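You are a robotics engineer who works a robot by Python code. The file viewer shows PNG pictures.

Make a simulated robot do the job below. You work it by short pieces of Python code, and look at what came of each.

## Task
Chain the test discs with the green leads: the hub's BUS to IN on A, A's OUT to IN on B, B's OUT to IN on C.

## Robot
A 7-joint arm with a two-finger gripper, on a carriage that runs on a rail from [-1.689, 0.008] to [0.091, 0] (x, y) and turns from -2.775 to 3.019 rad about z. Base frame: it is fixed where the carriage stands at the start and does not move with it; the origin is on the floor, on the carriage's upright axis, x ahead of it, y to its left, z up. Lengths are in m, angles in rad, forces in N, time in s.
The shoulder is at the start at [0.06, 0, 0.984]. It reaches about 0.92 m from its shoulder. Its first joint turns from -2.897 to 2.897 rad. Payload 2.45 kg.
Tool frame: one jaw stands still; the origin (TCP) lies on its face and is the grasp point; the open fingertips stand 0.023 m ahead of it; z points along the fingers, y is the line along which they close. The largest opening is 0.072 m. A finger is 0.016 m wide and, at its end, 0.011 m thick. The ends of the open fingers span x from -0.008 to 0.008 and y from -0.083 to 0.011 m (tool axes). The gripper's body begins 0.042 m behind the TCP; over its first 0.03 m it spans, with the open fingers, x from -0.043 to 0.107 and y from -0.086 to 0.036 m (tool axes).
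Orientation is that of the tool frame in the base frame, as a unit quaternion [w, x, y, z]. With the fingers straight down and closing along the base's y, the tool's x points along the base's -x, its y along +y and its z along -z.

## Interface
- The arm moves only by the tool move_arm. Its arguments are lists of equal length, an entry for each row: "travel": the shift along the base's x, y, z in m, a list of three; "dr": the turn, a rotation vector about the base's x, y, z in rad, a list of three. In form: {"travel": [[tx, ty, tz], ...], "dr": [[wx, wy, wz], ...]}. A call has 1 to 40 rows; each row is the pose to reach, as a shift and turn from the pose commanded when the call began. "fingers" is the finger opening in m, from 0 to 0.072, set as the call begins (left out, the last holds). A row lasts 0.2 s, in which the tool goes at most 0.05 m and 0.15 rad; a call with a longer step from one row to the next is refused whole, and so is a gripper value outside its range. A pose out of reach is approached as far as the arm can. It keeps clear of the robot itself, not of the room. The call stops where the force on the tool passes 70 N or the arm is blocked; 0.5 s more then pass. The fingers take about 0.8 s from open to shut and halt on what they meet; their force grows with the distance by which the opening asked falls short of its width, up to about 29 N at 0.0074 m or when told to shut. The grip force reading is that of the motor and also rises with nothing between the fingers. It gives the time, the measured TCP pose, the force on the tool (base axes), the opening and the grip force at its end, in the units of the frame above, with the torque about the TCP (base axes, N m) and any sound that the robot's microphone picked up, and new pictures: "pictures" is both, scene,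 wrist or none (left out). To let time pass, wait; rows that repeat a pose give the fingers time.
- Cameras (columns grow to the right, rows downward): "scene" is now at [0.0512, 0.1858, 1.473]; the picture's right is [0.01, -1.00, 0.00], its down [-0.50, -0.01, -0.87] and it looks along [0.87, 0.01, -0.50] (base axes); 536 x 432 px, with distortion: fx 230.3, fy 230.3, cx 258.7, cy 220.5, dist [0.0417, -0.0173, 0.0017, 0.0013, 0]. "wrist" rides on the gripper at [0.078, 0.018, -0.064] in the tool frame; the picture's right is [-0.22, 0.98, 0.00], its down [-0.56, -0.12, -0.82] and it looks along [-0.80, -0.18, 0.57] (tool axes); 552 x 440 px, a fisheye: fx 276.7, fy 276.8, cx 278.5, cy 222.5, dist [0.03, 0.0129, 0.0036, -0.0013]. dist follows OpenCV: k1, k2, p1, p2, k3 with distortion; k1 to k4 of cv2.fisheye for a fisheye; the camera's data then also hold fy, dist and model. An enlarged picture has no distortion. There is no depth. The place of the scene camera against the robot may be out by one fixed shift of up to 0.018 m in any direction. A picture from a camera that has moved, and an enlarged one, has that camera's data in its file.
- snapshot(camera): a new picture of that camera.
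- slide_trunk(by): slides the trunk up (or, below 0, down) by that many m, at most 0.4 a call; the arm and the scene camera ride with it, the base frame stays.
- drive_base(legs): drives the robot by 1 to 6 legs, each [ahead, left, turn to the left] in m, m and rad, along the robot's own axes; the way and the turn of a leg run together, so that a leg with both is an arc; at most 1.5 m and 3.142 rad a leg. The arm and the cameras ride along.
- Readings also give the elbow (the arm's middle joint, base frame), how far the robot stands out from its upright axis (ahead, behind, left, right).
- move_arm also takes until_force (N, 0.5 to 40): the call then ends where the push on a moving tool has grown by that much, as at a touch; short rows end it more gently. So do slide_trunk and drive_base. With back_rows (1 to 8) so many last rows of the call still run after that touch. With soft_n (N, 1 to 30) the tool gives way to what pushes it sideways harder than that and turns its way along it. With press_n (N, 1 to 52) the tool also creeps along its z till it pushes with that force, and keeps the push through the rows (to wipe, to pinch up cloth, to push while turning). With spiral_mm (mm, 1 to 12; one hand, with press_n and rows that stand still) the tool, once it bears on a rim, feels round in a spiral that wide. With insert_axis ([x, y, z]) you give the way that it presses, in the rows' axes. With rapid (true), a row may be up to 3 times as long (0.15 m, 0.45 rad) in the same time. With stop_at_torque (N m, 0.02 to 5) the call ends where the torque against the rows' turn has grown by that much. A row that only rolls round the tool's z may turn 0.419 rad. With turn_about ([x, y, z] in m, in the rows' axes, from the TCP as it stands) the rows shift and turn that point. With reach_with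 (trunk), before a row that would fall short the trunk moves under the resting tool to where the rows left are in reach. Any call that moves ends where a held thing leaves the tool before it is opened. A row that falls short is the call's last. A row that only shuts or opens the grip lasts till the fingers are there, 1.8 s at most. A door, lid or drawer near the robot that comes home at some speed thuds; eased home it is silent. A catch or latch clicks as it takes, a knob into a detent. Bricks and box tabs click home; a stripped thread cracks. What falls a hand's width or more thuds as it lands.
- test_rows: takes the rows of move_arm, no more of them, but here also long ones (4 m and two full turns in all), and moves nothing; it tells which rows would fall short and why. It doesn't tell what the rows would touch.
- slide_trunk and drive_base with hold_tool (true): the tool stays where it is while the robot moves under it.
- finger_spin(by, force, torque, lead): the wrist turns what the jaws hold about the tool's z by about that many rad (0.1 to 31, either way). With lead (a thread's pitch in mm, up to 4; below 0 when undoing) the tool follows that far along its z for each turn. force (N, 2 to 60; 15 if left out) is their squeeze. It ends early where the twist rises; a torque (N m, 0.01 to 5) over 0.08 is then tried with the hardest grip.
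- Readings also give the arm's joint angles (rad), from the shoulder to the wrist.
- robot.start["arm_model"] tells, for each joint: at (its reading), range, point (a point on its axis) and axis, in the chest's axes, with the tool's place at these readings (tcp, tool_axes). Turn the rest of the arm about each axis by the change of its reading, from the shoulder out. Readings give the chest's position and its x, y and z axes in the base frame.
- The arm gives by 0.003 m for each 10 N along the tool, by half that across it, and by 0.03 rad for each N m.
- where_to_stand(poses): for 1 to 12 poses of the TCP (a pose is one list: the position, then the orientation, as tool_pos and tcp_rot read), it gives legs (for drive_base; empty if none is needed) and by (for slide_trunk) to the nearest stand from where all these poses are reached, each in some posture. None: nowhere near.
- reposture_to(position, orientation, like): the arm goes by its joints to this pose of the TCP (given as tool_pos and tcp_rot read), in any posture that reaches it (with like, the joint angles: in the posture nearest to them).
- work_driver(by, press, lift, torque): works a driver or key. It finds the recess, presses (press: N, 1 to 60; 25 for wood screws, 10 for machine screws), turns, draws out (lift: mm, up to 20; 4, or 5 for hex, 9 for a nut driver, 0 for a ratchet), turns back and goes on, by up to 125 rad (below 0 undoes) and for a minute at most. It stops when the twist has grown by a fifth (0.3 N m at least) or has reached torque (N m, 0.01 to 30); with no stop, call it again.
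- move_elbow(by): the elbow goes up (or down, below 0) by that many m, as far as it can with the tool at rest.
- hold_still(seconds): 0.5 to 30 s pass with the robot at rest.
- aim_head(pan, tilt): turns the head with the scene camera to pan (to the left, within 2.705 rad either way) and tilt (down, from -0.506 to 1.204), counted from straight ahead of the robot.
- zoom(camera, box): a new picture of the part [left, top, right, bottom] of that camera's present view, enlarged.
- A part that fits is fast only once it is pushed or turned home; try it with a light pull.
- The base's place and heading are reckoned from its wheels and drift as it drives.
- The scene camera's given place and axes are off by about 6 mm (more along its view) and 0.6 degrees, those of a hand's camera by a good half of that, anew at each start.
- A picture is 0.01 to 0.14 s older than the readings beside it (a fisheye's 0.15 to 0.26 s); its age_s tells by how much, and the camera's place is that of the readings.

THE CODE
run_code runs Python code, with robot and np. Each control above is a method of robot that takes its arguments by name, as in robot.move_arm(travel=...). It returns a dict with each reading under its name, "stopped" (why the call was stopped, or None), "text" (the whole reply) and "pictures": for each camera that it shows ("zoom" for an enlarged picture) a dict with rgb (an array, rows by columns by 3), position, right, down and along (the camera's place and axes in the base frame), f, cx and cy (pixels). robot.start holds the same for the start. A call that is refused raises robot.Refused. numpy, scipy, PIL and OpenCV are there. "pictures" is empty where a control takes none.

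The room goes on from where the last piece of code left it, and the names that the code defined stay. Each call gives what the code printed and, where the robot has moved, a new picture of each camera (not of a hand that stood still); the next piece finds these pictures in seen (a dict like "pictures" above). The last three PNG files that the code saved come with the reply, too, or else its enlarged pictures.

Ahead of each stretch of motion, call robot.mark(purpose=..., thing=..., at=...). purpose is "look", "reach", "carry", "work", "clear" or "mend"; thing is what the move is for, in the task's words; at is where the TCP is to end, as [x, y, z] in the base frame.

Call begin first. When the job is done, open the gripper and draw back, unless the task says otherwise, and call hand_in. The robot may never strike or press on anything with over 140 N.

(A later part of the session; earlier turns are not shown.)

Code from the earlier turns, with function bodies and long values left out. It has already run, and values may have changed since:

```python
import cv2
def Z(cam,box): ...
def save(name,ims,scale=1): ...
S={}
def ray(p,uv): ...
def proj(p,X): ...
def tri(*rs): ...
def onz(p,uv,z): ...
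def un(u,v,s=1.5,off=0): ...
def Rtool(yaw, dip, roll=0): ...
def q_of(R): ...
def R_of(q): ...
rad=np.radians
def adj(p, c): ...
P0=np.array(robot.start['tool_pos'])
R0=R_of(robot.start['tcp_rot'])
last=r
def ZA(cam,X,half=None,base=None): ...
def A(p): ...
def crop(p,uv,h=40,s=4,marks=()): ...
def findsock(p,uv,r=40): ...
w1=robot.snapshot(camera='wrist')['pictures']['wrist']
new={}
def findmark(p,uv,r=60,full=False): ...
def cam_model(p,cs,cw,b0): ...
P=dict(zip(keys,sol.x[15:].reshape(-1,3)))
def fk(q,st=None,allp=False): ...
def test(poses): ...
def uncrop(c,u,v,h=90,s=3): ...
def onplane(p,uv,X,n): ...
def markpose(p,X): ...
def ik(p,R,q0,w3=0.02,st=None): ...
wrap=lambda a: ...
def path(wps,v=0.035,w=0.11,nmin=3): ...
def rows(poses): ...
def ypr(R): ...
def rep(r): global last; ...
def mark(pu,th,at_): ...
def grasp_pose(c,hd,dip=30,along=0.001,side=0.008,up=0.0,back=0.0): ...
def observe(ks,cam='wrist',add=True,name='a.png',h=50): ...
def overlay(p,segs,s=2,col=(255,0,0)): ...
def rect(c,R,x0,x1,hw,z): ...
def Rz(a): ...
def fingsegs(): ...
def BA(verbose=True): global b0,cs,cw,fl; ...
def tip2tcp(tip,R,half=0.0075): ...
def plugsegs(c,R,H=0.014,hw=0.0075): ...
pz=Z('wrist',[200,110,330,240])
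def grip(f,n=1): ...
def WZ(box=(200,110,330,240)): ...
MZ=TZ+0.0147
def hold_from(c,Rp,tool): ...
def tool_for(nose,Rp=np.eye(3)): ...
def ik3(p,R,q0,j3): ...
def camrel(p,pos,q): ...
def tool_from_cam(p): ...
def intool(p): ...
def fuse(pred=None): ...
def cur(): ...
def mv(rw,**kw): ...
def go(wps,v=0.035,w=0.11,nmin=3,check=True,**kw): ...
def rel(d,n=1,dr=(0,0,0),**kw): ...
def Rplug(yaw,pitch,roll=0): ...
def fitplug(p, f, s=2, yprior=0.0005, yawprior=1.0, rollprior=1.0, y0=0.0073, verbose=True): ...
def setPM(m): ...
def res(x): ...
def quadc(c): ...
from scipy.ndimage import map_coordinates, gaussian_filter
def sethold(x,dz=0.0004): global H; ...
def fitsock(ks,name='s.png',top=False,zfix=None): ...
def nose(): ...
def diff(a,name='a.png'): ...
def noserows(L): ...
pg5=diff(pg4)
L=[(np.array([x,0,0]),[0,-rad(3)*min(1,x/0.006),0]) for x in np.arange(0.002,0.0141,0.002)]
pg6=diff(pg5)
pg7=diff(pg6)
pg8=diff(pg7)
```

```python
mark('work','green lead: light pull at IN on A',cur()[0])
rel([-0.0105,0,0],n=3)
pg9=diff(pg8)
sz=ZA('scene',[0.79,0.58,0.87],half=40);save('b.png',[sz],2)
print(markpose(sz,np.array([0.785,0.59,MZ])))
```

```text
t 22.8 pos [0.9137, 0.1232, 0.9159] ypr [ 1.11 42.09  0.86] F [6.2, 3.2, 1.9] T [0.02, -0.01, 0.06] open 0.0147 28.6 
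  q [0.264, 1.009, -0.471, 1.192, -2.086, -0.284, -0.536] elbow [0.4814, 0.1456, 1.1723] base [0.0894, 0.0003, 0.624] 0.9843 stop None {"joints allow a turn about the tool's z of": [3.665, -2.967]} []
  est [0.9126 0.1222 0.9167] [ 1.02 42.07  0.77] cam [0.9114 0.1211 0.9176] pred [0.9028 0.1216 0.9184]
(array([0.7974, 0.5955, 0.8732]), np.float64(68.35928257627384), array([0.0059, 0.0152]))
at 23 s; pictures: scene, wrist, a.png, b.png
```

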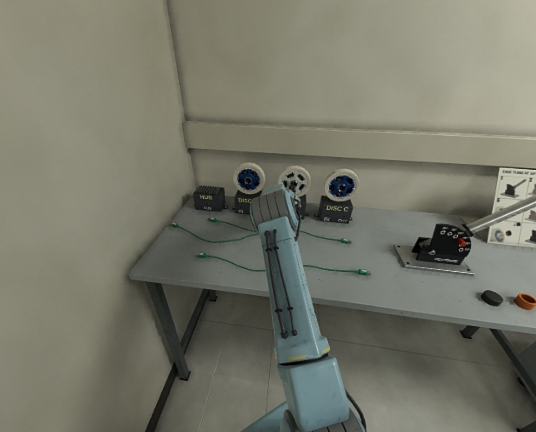

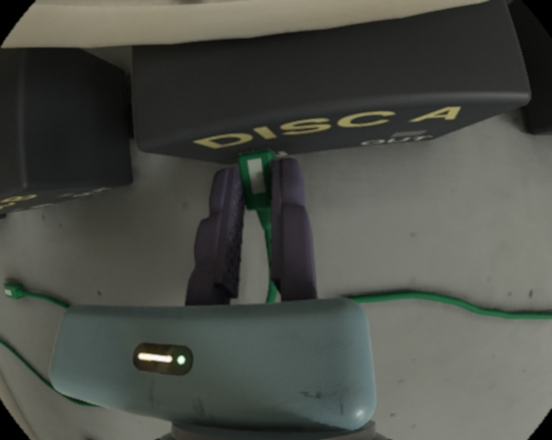

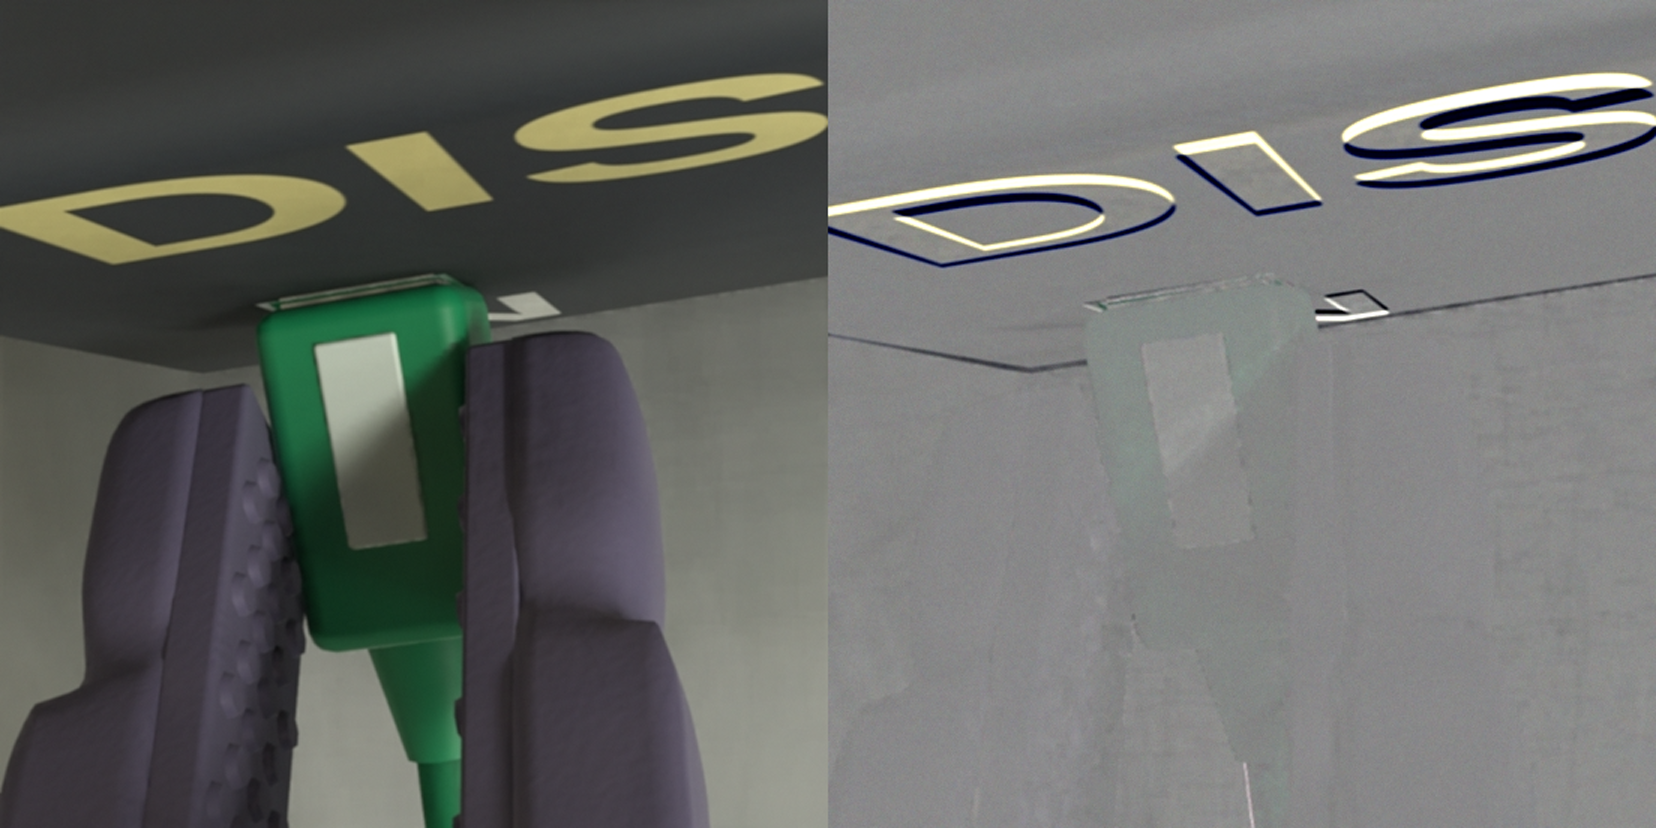

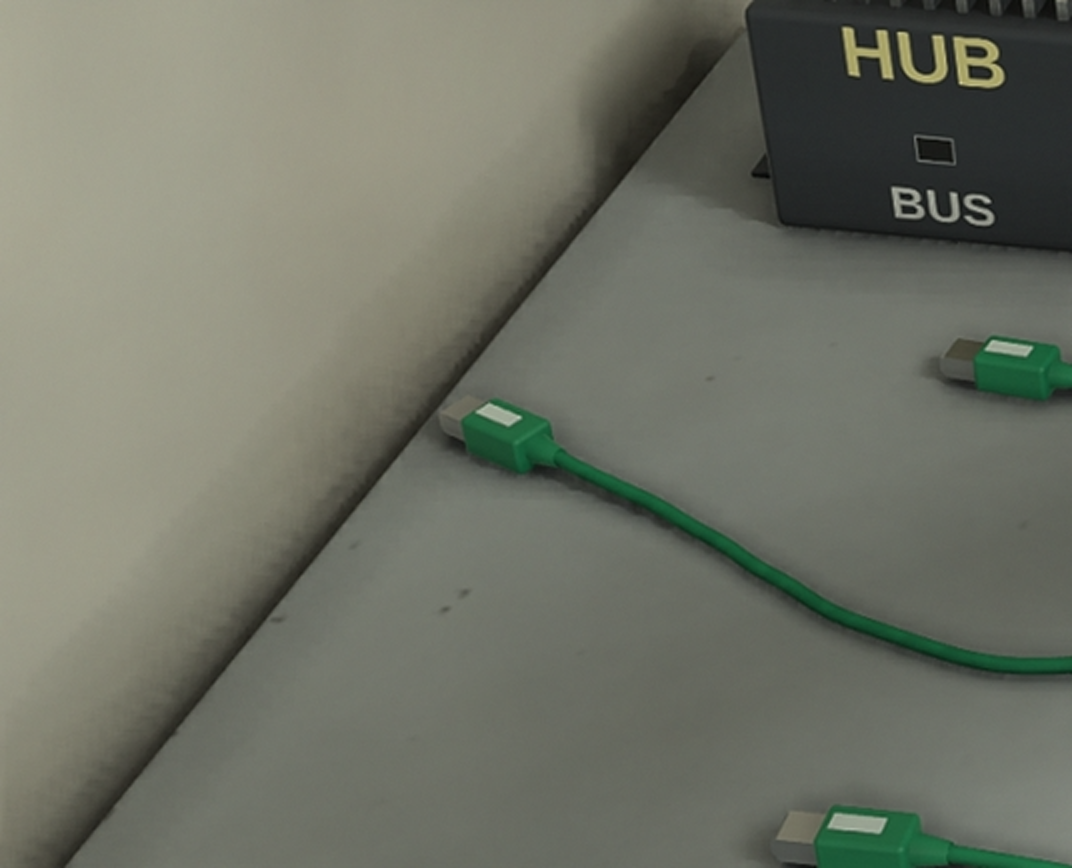

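```python
P['2Lb'],HL,_=markpose(sz,np.array([0.797,0.595,MZ]))
def circ(r,z,y0=0,pp=P0,R=R0):
    a=np.linspace(0,2*np.pi,37);v=[pp+R@[r*np.cos(t),y0+r*np.sin(t),z] for t in a];return list(zip(v,v[1:]))
save('a.png',[overlay(S['g'],circ(0.043,-0.068,-0.007),1.5),overlay(S['g'],circ(0.043,-0.080,-0.007),1.5)])
def margin(p,R,ax=(0.0888,0.0003),hd=None,zs=0.984):
    hd=last['robot x, y, heading'][2] if hd is None else hd
    w_=p-R[:,2]*0.1816;sh=np.array([ax[0]+0.06*np.cos(hd),ax[1]+0.06*np.sin(hd),zs]);return 0.7341-np.linalg.norm(w_-sh)
g=grasp_pose(P['2Lb'],HL,dip=24,along=-0.0075,side=0.008);print(g[0],margin(*g))
for dip in (24,18,12):
    print(dip,[ (yaw,round(margin(tip2tcp(np.array([0.946,0.495,0.898])-Rz(yaw)@[0.0307,0,0],Rtool(rad(yaw),rad(dip))),Rtool(rad(yaw),rad(dip)))*1000,1)) for yaw in (0,3,5,8,10)])
pre=grasp_pose(P['2Lb'],HL,dip=25,along=-0.0075,side=0.012,up=0.025,back=0.008)
p,R=cur()
w=[(p+[-0.004,-0.003,0.006],R),(p+[-0.04,-0.002,0.05],Rtool(rad(3),rad(40))),([0.80,0.40,0.96],Rtool(rad(50),rad(32))),pre]
print(robot.test_rows(**rows(path(w)+[g]))['text'])
```

```text
[0.7939 0.5652 0.8771] 0.02944403118374206
24 [(0, np.float64(-9.2)), (3, np.float64(-2.9)), (5, np.float64(1.0)), (8, np.float64(6.3)), (10, np.float64(9.4))]
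18 [(0, np.float64(-3.4)), (3, np.float64(3.2)), (5, np.float64(7.2)), (8, np.float64(12.7)), (10, np.float64(16.0))]
12 [(0, np.float64(0.0)), (3, np.float64(6.9)), (5, np.float64(11.0)), (8, np.float64(16.7)), (10, np.float64(20.1))]
every row is in reach
at 23 s; pictures: scene, wrist, a.png
```

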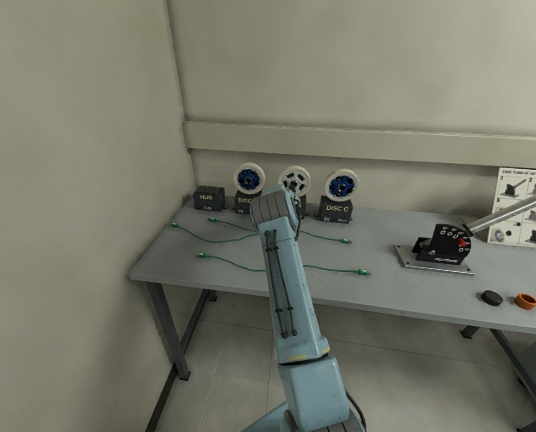

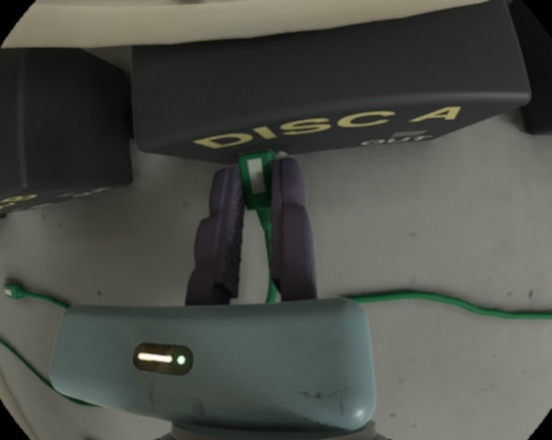

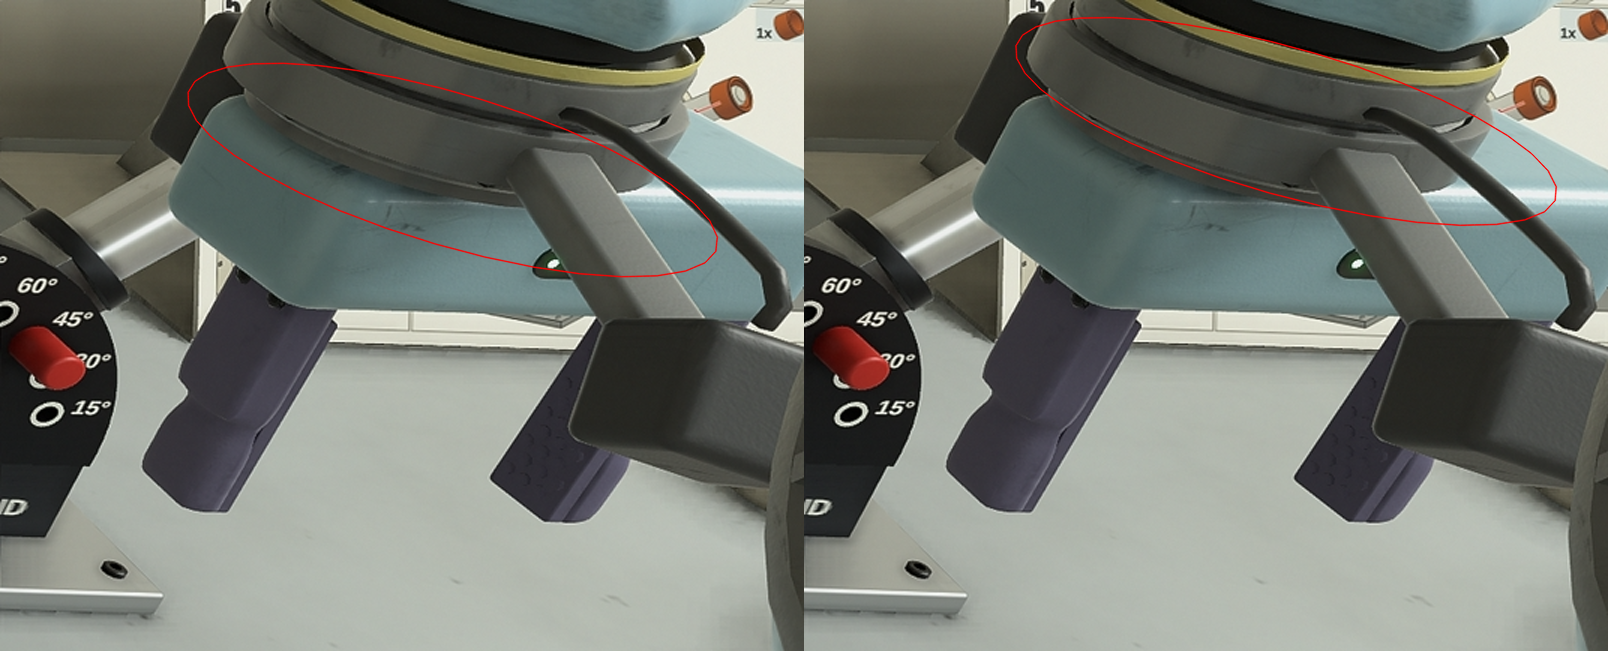

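```python
p=new['scene','AIN'][0];tp,tR=tool_from_cam(w1)
def boxsegs(lo,hi,pp,R):
    import itertools
    V=list(itertools.product(*zip(lo,hi)));return [(pp+R@a,pp+R@b) for a,b in itertools.combinations(V,2) if sum(x!=y for x,y in zip(a,b))==1]
save('a.png',[overlay(p,[],3)[:700,800:],overlay(p,boxsegs([-.043,-.086,-.072],[.02,.036,-.042],tp,tR),3)[:700,800:]])
save('b.png',[overlay(S['g'],boxsegs([-.043,-.086,-.072],[.02,.036,-.042],P0,R0),2)])
```

```text
at 23 s; pictures: a.png, b.png
```

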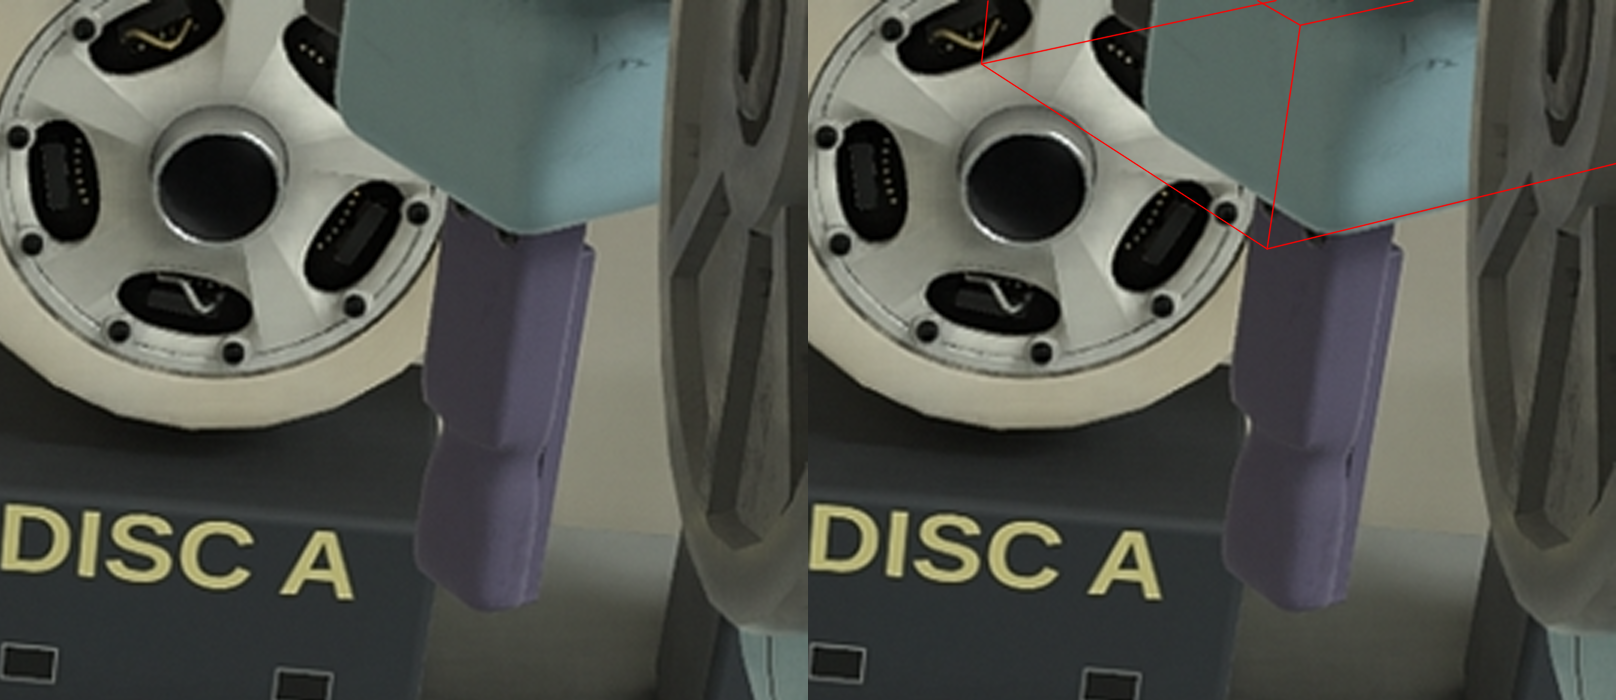

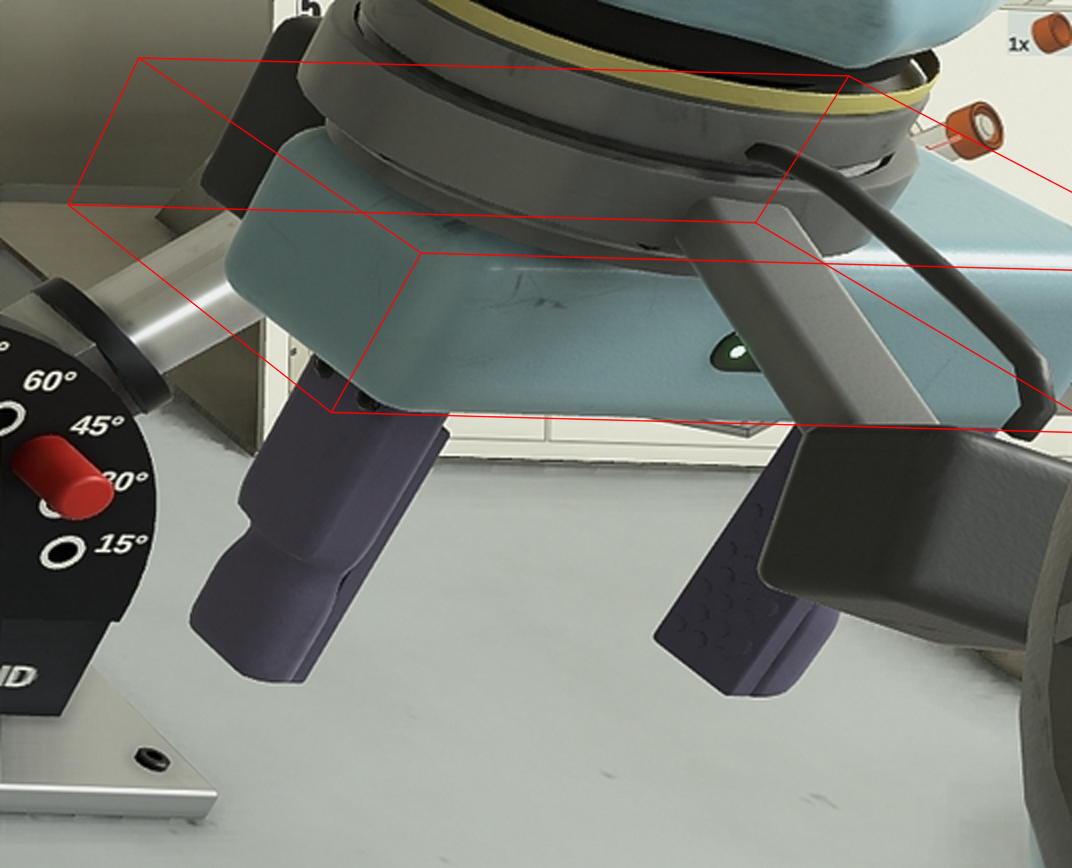

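```python
pre=grasp_pose(P['2Lb'],HL,dip=22,along=-0.0075,side=0.014,up=0.022,back=0.006)
p,R=cur()
mark('clear','green lead: plug in IN on A',p+[-0.04,-0.002,0.05])
rel([0.002,0,0],n=2,fingers=0.03)
p,R=cur()
w=[(p+[-0.004,-0.003,0.006],R),(p+[-0.04,-0.002,0.05],Rtool(rad(3),rad(40))),([0.80,0.40,0.96],Rtool(rad(50),rad(30))),pre]
mark('reach','green lead: plug for the hub\'s BUS',pre[0])
go(w)
pz=WZ((190,110,330,250));print(markpose(pz,P['2Lb']),P['2Lb'],HL)
sz=ZA('scene',cur()[0],half=45)
save('a.png',[overlay(pz,plugsegs(P['2Lb'],Rz(HL)),1.5),overlay(sz,fingsegs(),1.5)])
o=observe(['BUS','1L'],add=False,name='b.png',h=80)
```

```text
t 23.7 pos [0.9134, 0.1217, 0.9159] ypr [ 1.05 42.2   0.93] F [0.2, 0.2, 0.3] T [0.0, -0.04, -0.01] open 0.0294 0.1 
  q [0.267, 1.012, -0.469, 1.189, -2.084, -0.286, -0.538] elbow [0.4814, 0.1437, 1.1673] base [0.089, 0.0003, 0.626] 0.9851 stop None {"joints allow a turn about the tool's z of": [3.665, -2.967]} []
  est [0.9128 0.1213 0.9163] [ 1.01 42.16  0.85] cam [0.9122 0.121  0.9167] pred [0.9146 0.1222 0.9167]
t 27.5 pos [0.7962, 0.5588, 0.8975] ypr [68.3  22.35 -0.12] F [0.0, 0.1, -0.4] T [0.03, 0.02, -0.02] open 0.0294 0.1 
  q [0.311, 1.325, 0.731, 0.808, -2.398, -0.361, -1.45] elbow [0.5081, 0.185, 1.0544] base [0.089, 0.0003, 0.626] 0.9856 stop None {"joints allow a turn about the tool's z of": [4.712, -1.745]} []
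  est [0.7967 0.5575 0.8983] [68.32 22.17 -0.05] cam [0.7963 0.5569 0.8987] pred [0.7972 0.5571 0.8984]
Traceback (most recent call last):
  File "code33", line 9, in <module>
    pz=WZ((190,110,330,250));print(markpose(pz,P['2Lb']),P['2Lb'],HL)
                                   ~~~~~~~~^^^^^^^^^^^^^
  File "code11", line 5, in markpose
    p=A(p);c,m=findmark(p,proj(p,X),r=150,full=True)
           ^^^
TypeError: cannot unpack non-iterable NoneType object
at 27 s; pictures: scene, wrist, 163_zoom.png
```

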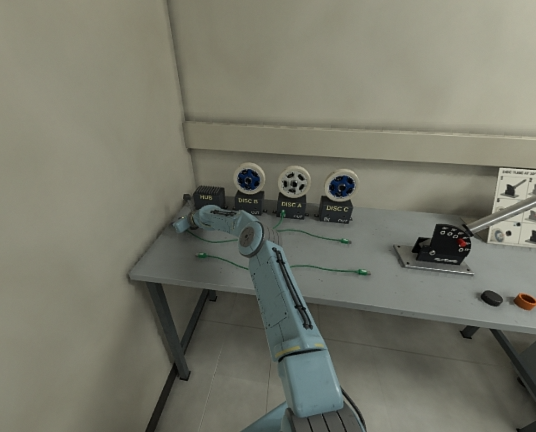

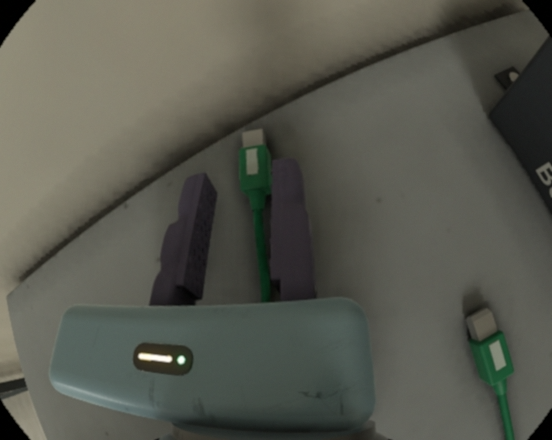

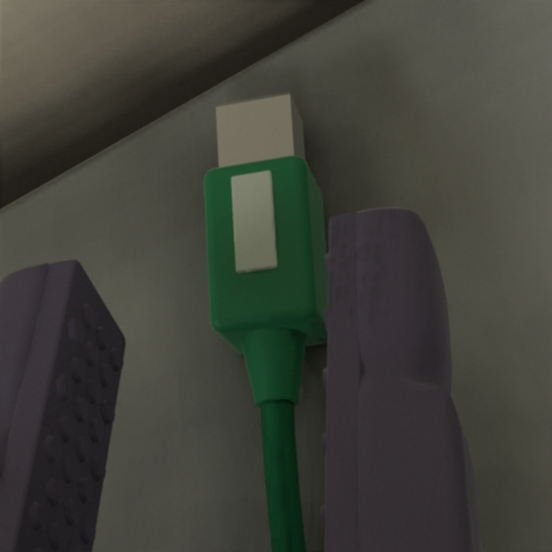

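```python
def findmark(p,uv,r=60,full=False):
    im=gaussian_filter(p['rgb'].astype(float),(0.7,0.7,0));g=im[...,1]>1.4*im[...,0]
    n,lab,st,ce=cv2.connectedComponentsWithStats((~g).astype(np.uint8),connectivity=4);best=None
    for i in range(1,n):
        if st[i,4]<25 or st[i,4]>40000 or np.hypot(*(ce[i]-uv))>r: continue
        x,y,w_,h_=st[i,:4]
        if x==0 or y==0 or x+w_==im.shape[1] or y+h_==im.shape[0]:continue
        if best is None or st[i,4]>st[best,4]:best=i
    if best is not None: return (ce[best],lab==best) if full else ce[best]
print(markpose(pz,P['2Lb']),P['2Lb'],HL)
sz=ZA('scene',cur()[0]+[0,-0.08,0],half=45)
save('a.png',[overlay(pz,plugsegs(P['2Lb'],Rz(HL)),1.5),overlay(sz,fingsegs(),1.5)])
o=observe(['1L'],add=False,name='b.png',h=80);print(markpose(o['1L'][0],np.r_[P['1L'][:2],MZ]))
s2=ZA('scene',[0.85,0.13,0.88],half=45);save('c.png',[s2],2)
```

```text
(array([0.7973, 0.5972, 0.8732]), np.float64(67.87273063212973), array([0.0062, 0.015 ])) [0.7974 0.5955 0.8732] 68.35928257627384
1L [215.8688 228.3919] [-35.3541 -27.8507] 616.7
(array([0.8597, 0.4509, 0.8732]), np.float64(84.07562597599157), array([0.0061, 0.0148]))
at 27 s; pictures: a.png, b.png, c.png
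```

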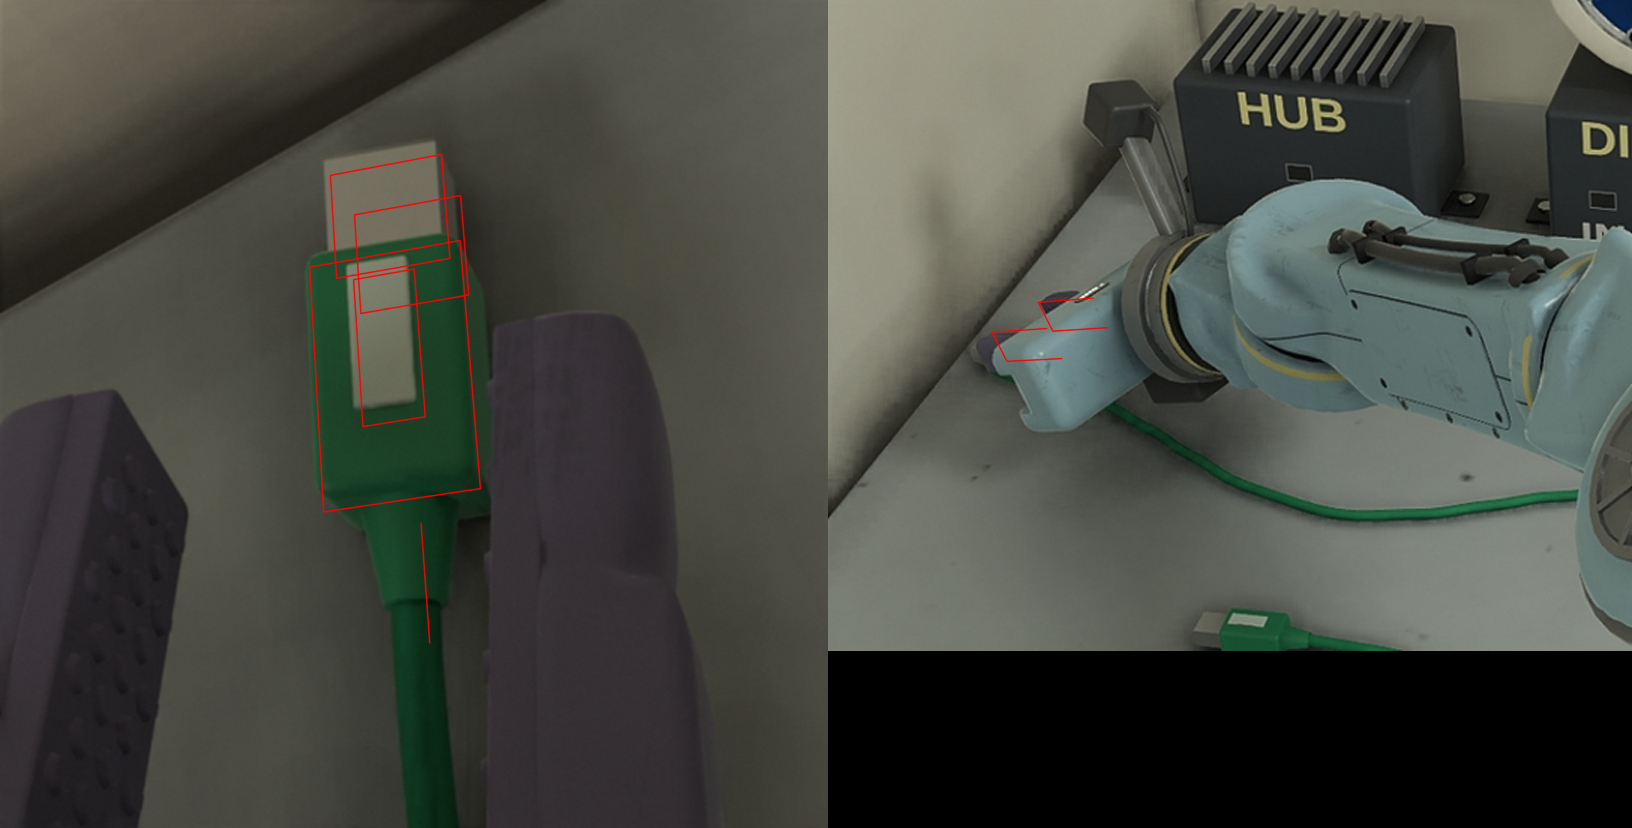

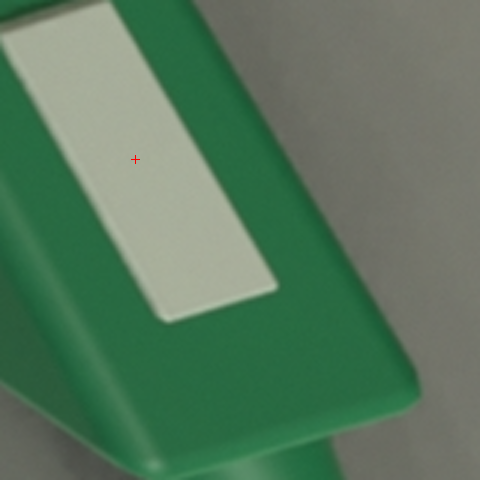

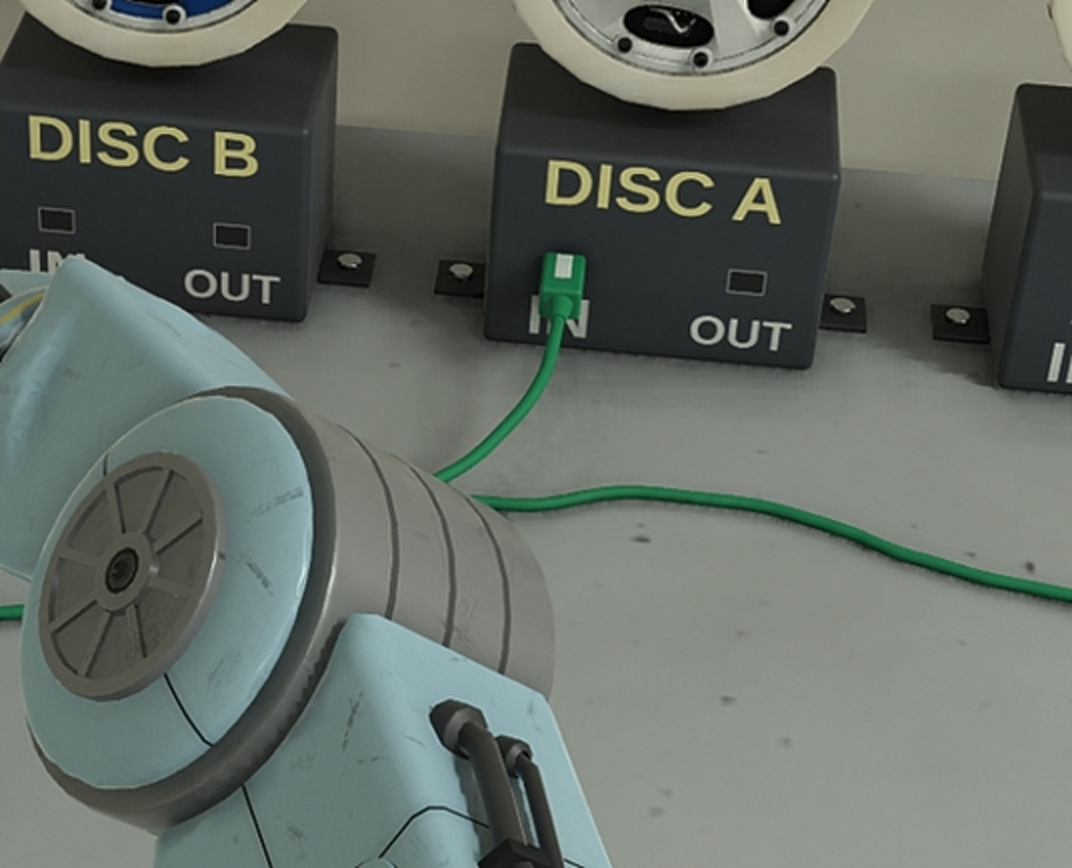

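```python
p,R=cur()
for y in (-0.008,-0.015,-0.02):
    print(y,[R.T@(onplane(A(sz),un(*u,off=828),p+R@[0,y,0],R[:,1])-p) for u in [(1153,402),(1208,399),(1225,383),(1141,385)]])
s3=ZA('scene',p+R@[-0.02,0,-0.11],half=22);save('a.png',[overlay(s3,[],2)])
save('b.png',[overlay(s3,circ(0.04,-0.09,0,p,R)+boxsegs([-.05,-.015,-.105],[-.03,.015,-.078],p,R)+[(p,p-R[:,2]*0.1816)],2)])
```

```text
-0.008 [array([-0.045, -0.008, -0.038]), array([-0.0442, -0.008 , -0.0784]), array([-0.0361, -0.008 , -0.0954]), array([-0.0356, -0.008 , -0.0354])]
-0.015 [array([-0.041 , -0.015 , -0.0484]), array([-0.0403, -0.015 , -0.0882]), array([-0.0323, -0.015 , -0.105 ]), array([-0.0317, -0.015 , -0.0458])]
-0.02 [array([-0.0382, -0.02  , -0.0559]), array([-0.0375, -0.02  , -0.0953]), array([-0.0295, -0.02  , -0.1119]), array([-0.029 , -0.02  , -0.0533])]
at 27 s; pictures: a.png, b.png
```

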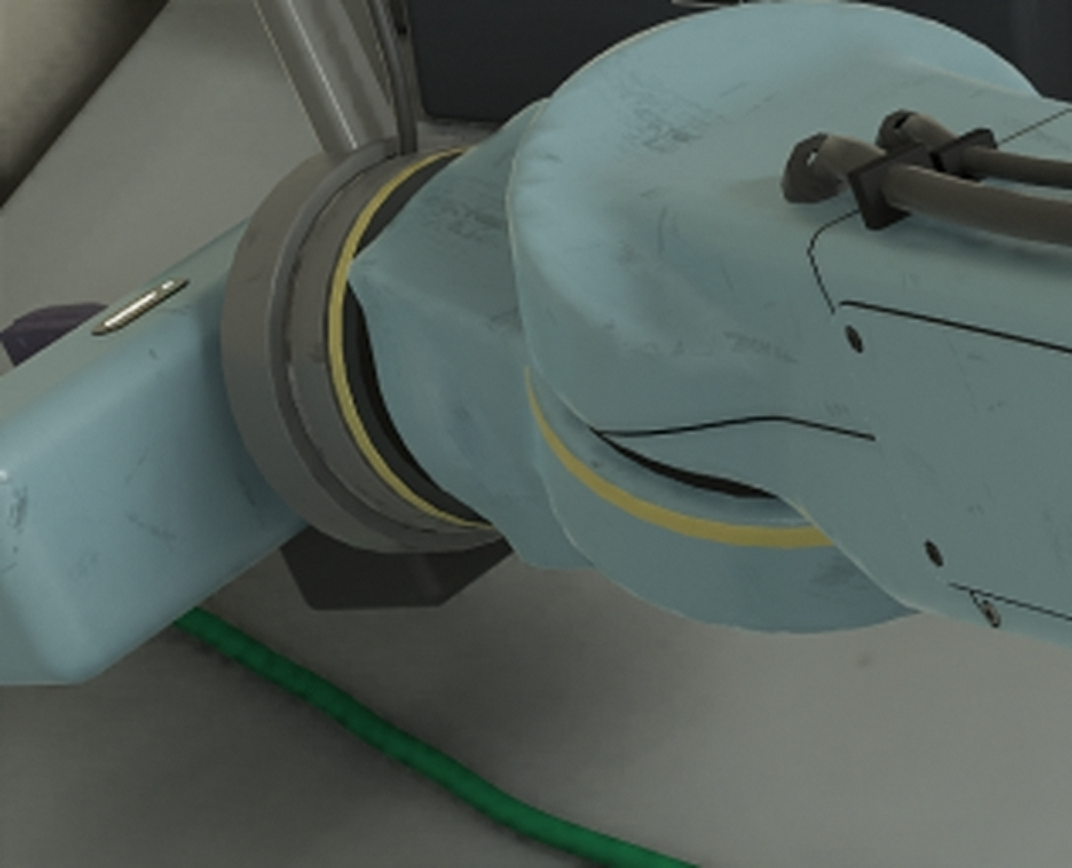

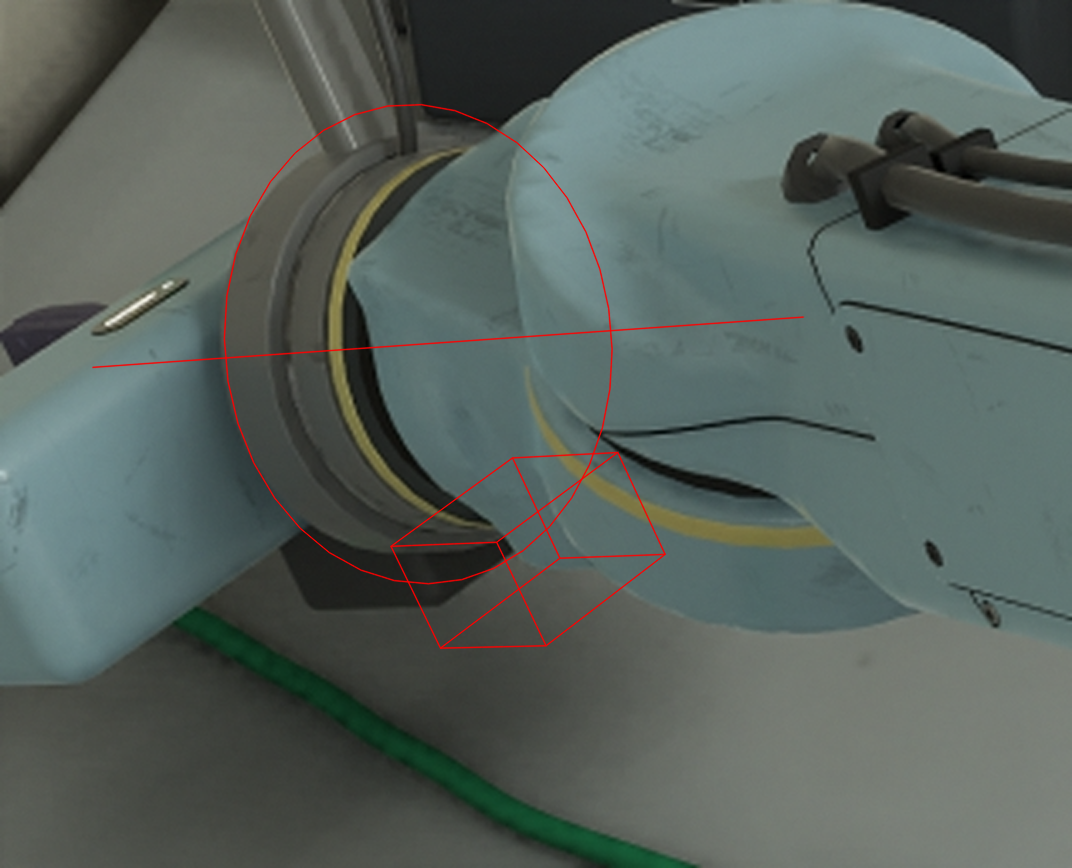

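```python
def seenplug(X,box=(190,110,330,250)):
    pz=WZ(box);c,hd,sz_=markpose(pz,np.r_[X[:2],MZ+tool_from_cam(pz)[0][2]-cur()[0][2]]);c=c+cur()[0]-tool_from_cam(pz)[0];print('plug',c,hd,sz_);return c,hd
c,hd=seenplug(P['2Lb'])
g=grasp_pose(c,68.1,dip=29,along=-0.0072,side=0.0082,up=0.0017)
mark('reach','green lead: plug for the hub\'s BUS',g[0])
go([grasp_pose(c,68.1,dip=29,along=-0.0075,side=0.011,up=0.011),g],v=0.012,w=0.06,until_force=5)
pz=WZ((200,100,330,230));save('a.png',[overlay(pz,plugsegs(c,Rz(68.1)),2)]);print(g[0]);seenplug(c)
```

```text
plug [0.7977 0.5975 0.8732] 67.92423442000974 [0.0061 0.015 ]
t 29.1 pos [0.7964, 0.5694, 0.8805] ypr [68.46 28.63 -0.02] F [0.8, 0.0, 0.8] T [0.01, 0.02, 0.01] open 0.0294 0.1 
  q [0.204, 1.326, 0.515, 0.689, -2.416, -0.48, -1.201] elbow [0.4957, 0.217, 1.0511] base [0.089, 0.0003, 0.626] 0.9856 stop None {"joints allow a turn about the tool's z of": [4.363, -1.92]} []
  est [0.7952 0.5681 0.8804] [68.26 28.81 -0.04] cam [0.7946 0.5665 0.8804] pred [0.7948 0.5683 0.8803]
[0.7948 0.5683 0.8803]
plug [0.7978 0.5965 0.8732] 67.66646639174635 [0.0062 0.0151]
at 29 s; pictures: scene, wrist, a.png
```

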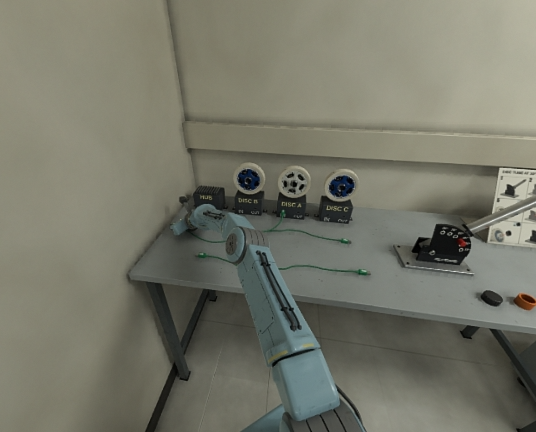

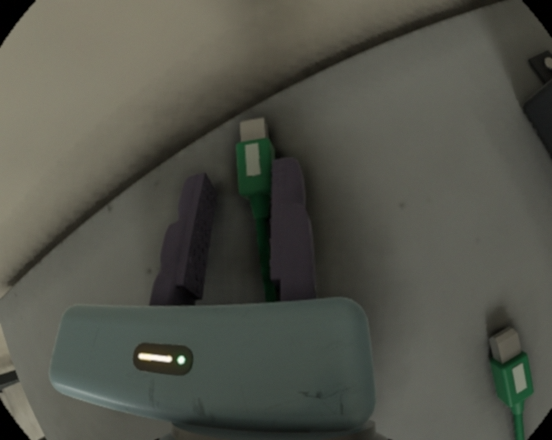

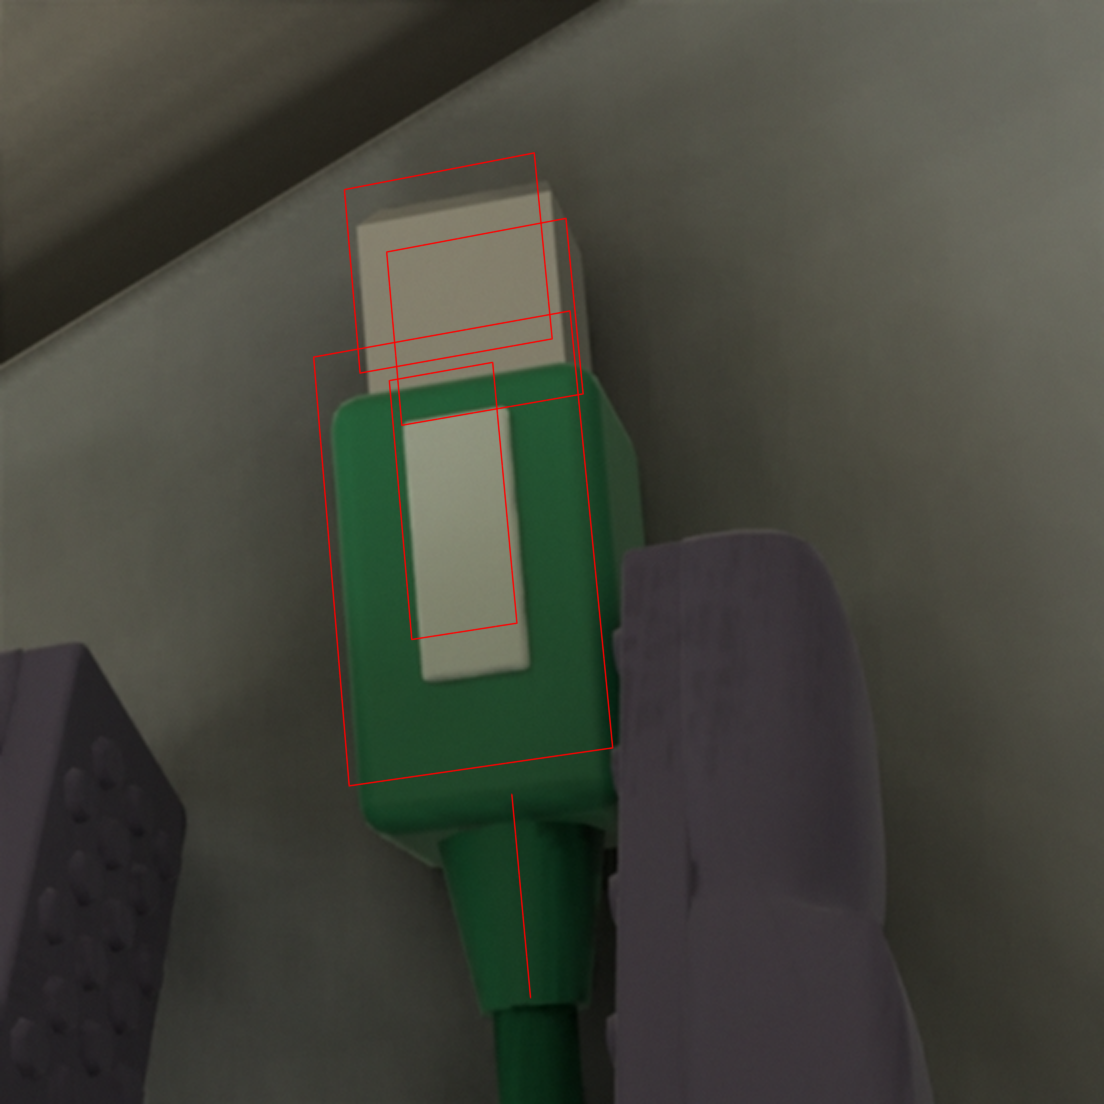

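```python
rel(Rz(68.2)@[-0.001,0.0003,0],n=1,fingers=0.0)
def WZ(box=(200,100,330,230)):
    p=Z('wrist',box);p['cam']='wrist';return p
h0=WZ()
mark('carry','green lead: plug to the hub\'s BUS',cur()[0]+[0,-0.005,0.02])
go([(cur()[0]+[-0.001,-0.004,0.02],cur()[1])],v=0.01)
h1=diff(h0);save('b.png',[h1],2)
```

```text
t 29.6 pos [0.7947, 0.5676, 0.8796] ypr [67.97 28.66 -0.03] F [-0.1, -0.4, 0.2] T [-0.01, 0.01, 0.03] open 0.0151 21.7 
  q [0.206, 1.319, 0.518, 0.71, -2.414, -0.457, -1.213] elbow [0.4938, 0.2157, 1.0527] base [0.089, 0.0003, 0.626] 0.9856 stop None {"joints allow a turn about the tool's z of": [4.363, -1.92]} []
  est [0.7947 0.567  0.88  ] [68.09 28.74 -0.05] cam [0.795  0.5657 0.8797] pred [0.7945 0.5673 0.8804]
t 30.9 pos [0.7945, 0.5659, 0.9007] ypr [68.07 28.61  0.06] F [0.1, 0.5, -0.8] T [0.0, -0.01, 0.01] open 0.0145 28.9 
  q [0.211, 1.279, 0.501, 0.735, -2.405, -0.471, -1.189] elbow [0.4917, 0.2116, 1.069] base [0.089, 0.0003, 0.626] 0.9855 stop None {"joints allow a turn about the tool's z of": [4.363, -1.92]} []
  est [0.7939 0.5637 0.9005] [68.01 28.68 -0.01] cam [0.7938 0.5631 0.9014] pred [0.7937 0.563  0.9   ]
at 31 s; pictures: scene, wrist, a.png, b.png
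```

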